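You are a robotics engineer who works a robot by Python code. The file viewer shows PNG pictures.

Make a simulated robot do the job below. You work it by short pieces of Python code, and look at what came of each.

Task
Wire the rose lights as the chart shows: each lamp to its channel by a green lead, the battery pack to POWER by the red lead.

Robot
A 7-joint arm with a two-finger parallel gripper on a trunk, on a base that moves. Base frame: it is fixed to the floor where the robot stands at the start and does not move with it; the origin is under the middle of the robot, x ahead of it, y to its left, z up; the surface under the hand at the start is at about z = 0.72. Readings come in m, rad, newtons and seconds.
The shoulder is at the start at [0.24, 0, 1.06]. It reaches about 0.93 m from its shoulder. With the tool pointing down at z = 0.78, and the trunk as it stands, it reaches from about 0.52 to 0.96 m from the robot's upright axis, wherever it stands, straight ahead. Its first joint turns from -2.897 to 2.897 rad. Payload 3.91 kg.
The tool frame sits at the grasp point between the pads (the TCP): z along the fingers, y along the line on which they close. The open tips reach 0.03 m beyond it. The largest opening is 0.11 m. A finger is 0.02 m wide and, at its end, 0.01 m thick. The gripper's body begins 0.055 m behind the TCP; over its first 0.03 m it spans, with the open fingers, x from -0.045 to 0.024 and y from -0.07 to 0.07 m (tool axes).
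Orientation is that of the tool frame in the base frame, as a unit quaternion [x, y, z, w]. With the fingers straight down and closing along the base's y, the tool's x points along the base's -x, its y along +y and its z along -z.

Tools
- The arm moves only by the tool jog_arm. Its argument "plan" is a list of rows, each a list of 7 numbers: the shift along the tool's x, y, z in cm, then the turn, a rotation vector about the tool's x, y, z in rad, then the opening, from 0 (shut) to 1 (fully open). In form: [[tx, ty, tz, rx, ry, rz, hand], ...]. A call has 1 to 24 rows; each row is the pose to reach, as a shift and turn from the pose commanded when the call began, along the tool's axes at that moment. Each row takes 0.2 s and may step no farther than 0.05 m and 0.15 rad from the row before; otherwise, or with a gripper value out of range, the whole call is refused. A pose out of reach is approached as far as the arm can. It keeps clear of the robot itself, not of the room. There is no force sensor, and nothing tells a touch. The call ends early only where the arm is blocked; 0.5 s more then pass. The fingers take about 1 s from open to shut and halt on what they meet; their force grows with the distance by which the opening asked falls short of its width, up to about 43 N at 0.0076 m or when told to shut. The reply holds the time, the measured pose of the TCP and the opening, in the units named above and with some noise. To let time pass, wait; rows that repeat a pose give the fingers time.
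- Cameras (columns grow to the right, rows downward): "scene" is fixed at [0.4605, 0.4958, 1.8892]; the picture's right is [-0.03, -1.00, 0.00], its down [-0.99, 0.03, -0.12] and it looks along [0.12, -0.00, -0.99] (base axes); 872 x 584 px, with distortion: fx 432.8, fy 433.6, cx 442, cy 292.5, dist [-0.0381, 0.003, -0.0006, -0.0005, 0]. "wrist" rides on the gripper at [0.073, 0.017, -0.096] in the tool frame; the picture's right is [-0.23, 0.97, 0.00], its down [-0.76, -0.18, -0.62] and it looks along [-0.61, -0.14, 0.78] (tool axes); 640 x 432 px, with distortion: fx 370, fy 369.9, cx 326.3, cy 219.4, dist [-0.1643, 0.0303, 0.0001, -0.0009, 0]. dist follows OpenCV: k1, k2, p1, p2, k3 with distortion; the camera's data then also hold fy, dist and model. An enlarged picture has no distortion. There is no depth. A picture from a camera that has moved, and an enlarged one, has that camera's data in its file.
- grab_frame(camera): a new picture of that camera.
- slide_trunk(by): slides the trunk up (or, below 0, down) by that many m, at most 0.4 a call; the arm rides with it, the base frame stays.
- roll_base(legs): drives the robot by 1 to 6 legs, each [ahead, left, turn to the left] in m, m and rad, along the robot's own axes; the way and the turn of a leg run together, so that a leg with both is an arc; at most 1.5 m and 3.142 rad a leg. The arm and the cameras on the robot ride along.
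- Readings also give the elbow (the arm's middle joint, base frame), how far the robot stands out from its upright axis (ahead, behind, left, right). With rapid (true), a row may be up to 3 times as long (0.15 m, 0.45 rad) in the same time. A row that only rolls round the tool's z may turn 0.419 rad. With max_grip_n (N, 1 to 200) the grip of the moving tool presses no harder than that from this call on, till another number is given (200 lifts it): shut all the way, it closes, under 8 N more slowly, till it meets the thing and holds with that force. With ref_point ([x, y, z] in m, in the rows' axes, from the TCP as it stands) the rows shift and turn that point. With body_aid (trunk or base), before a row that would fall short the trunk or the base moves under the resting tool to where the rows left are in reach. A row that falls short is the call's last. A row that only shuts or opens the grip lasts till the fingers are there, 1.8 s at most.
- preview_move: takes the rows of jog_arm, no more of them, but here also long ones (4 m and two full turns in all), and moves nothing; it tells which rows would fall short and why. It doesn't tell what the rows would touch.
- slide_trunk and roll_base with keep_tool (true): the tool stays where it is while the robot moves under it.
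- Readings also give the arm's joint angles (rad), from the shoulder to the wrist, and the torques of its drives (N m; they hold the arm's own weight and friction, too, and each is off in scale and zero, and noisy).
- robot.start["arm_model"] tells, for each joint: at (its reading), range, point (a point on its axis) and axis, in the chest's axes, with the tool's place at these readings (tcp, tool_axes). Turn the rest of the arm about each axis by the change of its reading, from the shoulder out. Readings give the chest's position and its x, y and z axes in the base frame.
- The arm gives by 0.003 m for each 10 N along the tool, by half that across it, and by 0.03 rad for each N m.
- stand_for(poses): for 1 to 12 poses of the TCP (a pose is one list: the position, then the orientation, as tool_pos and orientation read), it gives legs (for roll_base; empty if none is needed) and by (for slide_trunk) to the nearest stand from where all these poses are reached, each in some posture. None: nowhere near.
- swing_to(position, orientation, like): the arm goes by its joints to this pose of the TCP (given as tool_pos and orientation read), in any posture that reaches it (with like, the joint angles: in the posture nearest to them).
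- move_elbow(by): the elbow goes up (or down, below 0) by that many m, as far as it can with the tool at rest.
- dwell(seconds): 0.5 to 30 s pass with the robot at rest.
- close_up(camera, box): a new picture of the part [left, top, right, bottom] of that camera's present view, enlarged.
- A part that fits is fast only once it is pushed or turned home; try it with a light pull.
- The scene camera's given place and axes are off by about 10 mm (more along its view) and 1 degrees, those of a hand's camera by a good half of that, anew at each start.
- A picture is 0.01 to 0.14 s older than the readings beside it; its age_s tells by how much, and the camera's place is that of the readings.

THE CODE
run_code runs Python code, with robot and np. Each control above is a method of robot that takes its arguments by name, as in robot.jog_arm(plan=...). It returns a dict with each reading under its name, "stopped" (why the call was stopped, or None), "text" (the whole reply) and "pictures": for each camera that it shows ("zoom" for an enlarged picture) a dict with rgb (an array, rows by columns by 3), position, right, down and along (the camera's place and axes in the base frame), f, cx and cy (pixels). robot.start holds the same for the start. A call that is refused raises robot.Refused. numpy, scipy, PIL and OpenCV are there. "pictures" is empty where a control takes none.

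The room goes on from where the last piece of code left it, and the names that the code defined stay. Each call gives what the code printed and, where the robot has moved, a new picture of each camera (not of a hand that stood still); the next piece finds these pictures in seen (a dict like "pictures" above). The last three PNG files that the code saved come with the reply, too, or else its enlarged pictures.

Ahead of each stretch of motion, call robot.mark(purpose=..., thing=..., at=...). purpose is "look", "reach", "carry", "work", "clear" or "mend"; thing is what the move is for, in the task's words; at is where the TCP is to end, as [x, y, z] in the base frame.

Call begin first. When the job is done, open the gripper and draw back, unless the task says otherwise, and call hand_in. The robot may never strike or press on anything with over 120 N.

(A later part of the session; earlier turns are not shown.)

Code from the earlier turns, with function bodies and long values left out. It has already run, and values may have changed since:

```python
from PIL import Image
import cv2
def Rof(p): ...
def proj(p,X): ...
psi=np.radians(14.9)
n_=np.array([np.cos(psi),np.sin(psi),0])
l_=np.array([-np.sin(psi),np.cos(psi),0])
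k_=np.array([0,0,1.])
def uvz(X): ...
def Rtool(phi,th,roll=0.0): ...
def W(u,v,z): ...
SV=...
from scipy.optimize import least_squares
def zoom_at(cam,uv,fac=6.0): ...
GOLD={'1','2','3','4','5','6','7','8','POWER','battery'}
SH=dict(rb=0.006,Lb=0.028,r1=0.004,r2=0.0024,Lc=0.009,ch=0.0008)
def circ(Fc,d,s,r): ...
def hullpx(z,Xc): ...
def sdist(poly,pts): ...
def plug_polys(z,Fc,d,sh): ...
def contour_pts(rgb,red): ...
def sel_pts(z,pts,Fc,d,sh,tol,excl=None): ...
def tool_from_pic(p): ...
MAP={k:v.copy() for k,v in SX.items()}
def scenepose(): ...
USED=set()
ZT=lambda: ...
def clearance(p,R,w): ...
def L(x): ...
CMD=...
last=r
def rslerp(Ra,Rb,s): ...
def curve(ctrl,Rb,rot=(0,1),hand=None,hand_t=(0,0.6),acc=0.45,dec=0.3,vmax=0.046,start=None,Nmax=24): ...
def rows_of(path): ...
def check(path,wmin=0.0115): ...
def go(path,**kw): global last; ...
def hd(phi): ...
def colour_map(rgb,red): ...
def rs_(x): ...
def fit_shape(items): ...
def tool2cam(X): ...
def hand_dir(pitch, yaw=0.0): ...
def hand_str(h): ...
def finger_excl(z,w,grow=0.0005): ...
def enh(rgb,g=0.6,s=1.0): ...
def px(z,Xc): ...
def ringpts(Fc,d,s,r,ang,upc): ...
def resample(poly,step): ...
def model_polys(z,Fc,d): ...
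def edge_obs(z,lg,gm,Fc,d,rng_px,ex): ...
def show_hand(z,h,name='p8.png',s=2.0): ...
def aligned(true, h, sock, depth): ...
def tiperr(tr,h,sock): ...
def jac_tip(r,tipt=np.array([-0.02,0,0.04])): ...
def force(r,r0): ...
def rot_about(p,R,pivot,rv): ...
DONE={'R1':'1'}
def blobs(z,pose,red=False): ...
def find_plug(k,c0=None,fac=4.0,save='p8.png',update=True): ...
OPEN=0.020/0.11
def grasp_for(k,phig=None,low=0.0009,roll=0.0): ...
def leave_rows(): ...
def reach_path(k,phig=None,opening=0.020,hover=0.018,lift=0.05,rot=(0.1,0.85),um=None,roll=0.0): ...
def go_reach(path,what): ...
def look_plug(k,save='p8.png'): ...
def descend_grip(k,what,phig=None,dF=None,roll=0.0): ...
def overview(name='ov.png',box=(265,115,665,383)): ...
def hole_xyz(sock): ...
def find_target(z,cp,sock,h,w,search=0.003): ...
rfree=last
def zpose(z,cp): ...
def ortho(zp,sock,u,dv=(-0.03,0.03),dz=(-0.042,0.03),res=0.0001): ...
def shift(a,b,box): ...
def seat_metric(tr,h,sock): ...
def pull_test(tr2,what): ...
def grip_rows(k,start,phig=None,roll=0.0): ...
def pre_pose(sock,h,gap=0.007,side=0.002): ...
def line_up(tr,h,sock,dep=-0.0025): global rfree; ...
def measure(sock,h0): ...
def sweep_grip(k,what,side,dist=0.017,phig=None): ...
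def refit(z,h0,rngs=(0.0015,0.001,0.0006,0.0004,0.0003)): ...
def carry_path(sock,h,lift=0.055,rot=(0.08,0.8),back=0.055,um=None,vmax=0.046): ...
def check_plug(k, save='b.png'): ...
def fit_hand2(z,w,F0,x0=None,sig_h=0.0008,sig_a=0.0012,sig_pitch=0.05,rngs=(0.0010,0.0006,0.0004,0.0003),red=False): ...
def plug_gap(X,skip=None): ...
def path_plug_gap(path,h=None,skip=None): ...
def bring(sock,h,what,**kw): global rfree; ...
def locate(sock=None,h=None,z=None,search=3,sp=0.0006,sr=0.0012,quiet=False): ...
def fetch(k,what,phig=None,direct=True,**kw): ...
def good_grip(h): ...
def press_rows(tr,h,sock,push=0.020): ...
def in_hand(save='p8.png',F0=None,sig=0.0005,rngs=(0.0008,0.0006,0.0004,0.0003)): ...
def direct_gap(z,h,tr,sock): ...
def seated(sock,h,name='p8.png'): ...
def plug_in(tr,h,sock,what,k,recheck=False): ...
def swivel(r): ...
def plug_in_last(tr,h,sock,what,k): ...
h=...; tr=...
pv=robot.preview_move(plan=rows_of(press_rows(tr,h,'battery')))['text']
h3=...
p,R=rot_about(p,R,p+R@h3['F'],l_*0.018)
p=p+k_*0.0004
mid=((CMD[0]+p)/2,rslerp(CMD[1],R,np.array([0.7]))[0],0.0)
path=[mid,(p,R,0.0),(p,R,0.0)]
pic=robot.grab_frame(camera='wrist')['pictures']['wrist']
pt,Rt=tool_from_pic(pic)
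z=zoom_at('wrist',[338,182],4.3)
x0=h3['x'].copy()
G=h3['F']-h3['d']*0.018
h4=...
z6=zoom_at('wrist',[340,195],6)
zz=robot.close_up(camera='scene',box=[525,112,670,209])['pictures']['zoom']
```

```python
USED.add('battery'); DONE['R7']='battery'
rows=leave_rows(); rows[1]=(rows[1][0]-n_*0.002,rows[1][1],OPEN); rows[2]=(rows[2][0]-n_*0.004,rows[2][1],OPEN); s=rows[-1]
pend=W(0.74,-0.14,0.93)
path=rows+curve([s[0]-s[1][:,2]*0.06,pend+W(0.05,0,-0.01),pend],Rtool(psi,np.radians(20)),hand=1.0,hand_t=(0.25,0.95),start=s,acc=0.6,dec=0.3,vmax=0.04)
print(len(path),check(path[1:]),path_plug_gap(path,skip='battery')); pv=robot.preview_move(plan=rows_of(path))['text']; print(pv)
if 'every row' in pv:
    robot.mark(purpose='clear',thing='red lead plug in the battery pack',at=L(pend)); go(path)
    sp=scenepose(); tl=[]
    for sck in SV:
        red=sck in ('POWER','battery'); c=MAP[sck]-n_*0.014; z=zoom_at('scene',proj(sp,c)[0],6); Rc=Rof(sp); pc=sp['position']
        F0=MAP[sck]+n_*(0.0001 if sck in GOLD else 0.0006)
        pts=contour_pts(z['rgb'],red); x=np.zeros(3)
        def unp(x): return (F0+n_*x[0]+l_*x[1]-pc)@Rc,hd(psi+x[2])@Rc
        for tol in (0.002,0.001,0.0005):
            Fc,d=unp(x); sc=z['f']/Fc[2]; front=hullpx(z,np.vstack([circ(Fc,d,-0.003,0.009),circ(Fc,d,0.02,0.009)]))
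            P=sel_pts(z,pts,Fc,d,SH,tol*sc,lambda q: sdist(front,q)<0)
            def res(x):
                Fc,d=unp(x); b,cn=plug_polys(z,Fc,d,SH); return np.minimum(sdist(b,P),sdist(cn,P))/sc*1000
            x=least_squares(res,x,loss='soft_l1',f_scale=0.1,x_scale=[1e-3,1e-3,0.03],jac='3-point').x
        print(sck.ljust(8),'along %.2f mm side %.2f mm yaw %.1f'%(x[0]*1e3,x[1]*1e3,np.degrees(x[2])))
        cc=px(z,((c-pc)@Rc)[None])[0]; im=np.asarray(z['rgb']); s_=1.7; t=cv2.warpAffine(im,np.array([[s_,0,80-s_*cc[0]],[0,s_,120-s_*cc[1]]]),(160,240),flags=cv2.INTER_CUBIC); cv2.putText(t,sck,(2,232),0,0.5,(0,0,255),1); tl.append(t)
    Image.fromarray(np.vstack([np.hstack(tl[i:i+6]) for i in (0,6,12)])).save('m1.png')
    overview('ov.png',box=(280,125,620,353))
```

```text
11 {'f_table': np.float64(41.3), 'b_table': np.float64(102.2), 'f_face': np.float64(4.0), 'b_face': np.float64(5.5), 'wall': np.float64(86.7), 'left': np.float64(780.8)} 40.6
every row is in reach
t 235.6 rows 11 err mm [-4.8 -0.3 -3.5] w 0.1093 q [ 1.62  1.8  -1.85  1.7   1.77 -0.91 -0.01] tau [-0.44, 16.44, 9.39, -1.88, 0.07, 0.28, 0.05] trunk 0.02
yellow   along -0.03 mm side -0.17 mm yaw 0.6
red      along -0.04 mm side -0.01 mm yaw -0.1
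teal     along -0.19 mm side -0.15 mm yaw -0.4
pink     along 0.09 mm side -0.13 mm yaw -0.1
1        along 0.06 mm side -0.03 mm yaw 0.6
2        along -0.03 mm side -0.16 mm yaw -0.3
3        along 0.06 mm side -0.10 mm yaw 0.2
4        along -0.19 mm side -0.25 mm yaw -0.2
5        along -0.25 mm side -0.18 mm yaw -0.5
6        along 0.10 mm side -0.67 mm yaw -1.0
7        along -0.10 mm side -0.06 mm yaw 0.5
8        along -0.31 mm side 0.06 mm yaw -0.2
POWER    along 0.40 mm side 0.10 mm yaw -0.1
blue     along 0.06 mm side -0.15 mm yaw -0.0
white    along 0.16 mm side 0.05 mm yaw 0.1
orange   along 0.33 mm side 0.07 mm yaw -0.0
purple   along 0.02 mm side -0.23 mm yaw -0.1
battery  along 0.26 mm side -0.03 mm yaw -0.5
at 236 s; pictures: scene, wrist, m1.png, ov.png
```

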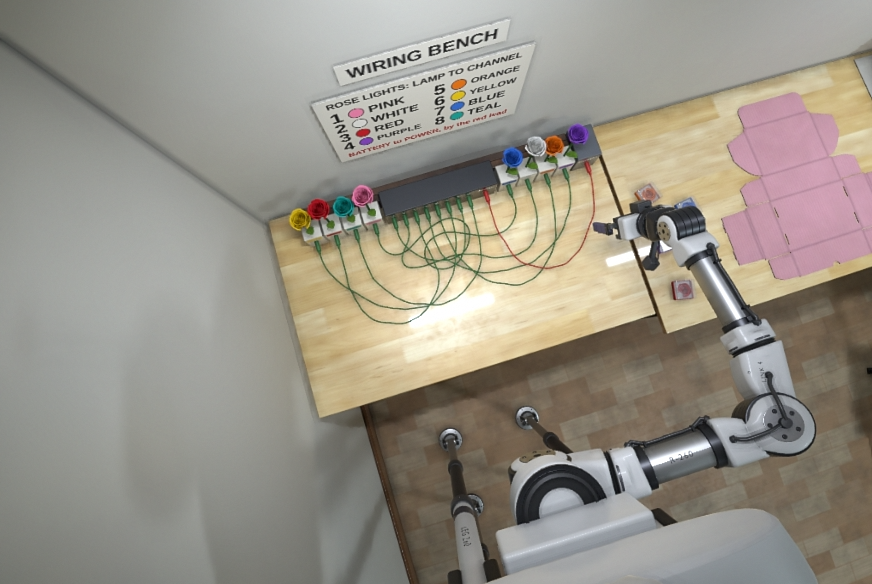

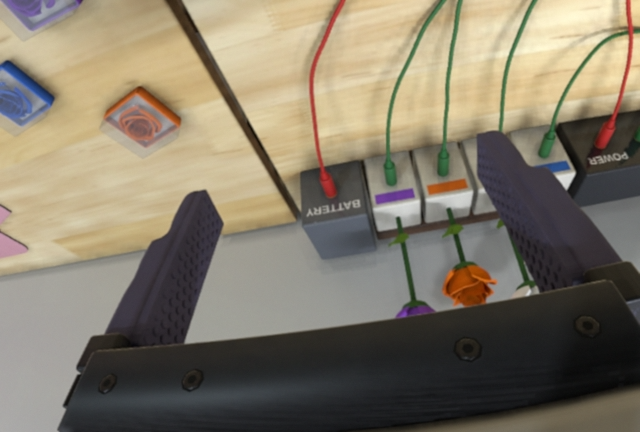

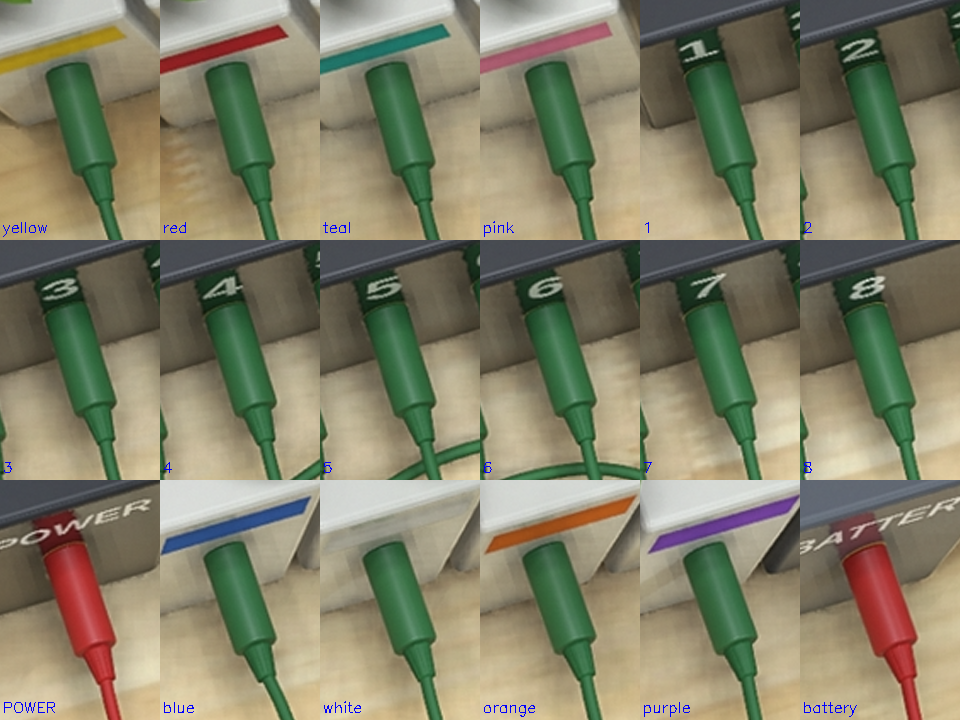

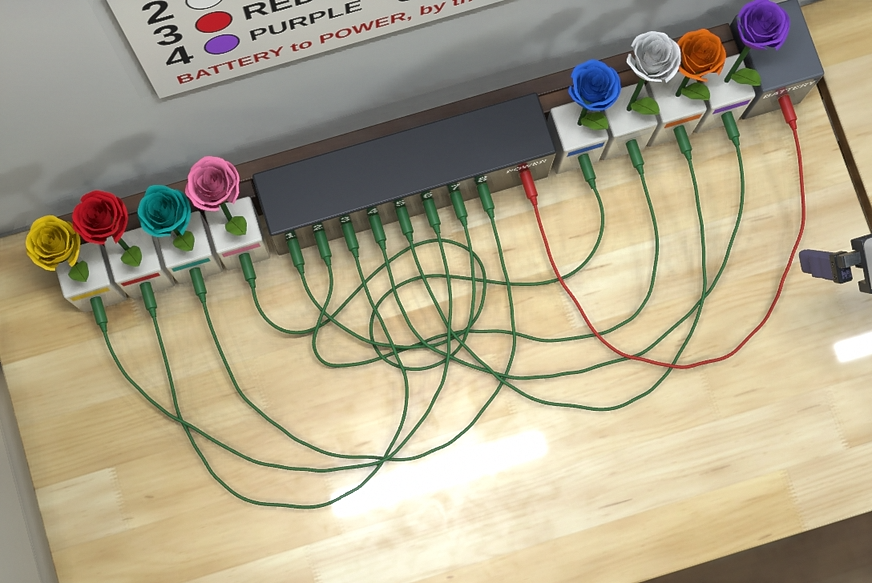

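```python
r = robot.grab_frame(camera="scene")
from PIL import Image
im = Image.fromarray(r["pictures"]["scene"]["rgb"])
im = im.resize((im.width*2, im.height*2), Image.LANCZOS)
im.save("final_scene.png")
print(r["text"][:1200])
```

```text
taken
at 236 s; pictures: final_scene.png
```

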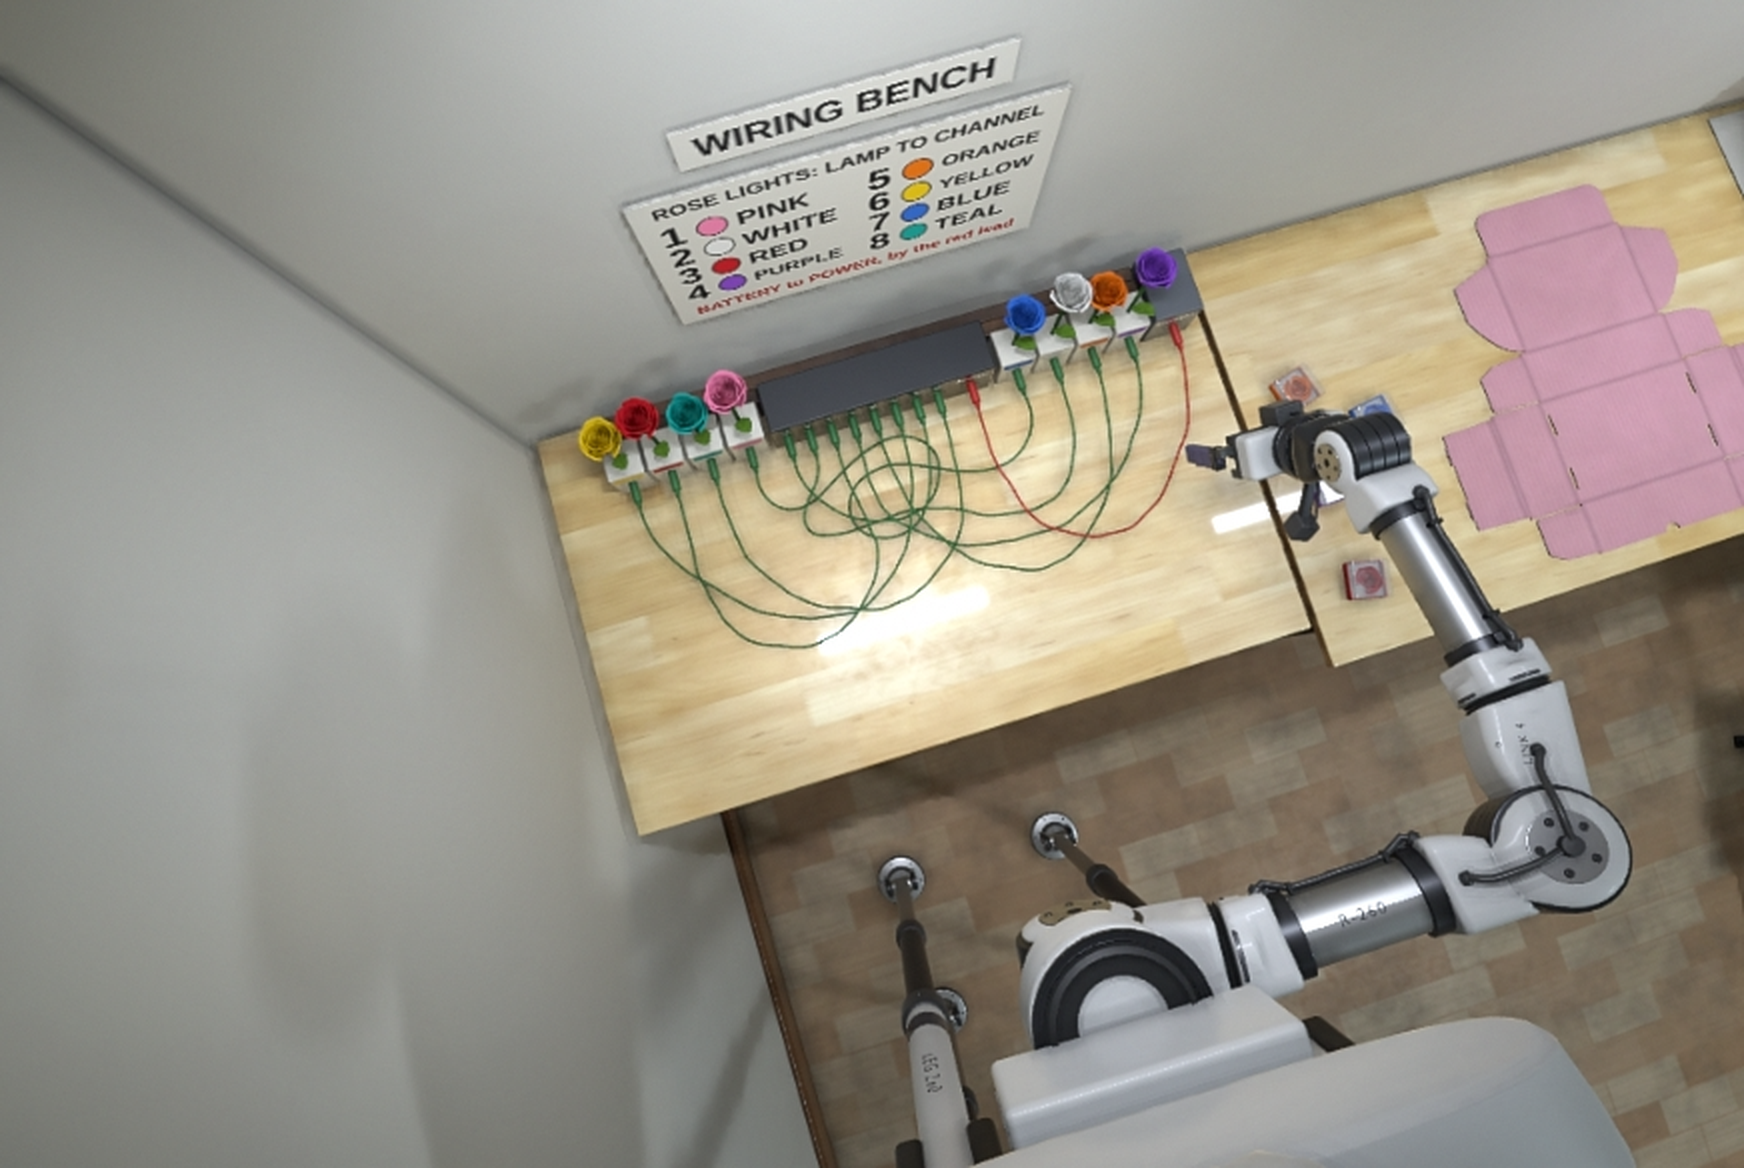

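Request:
hand_in()

```text
Handed in.
```

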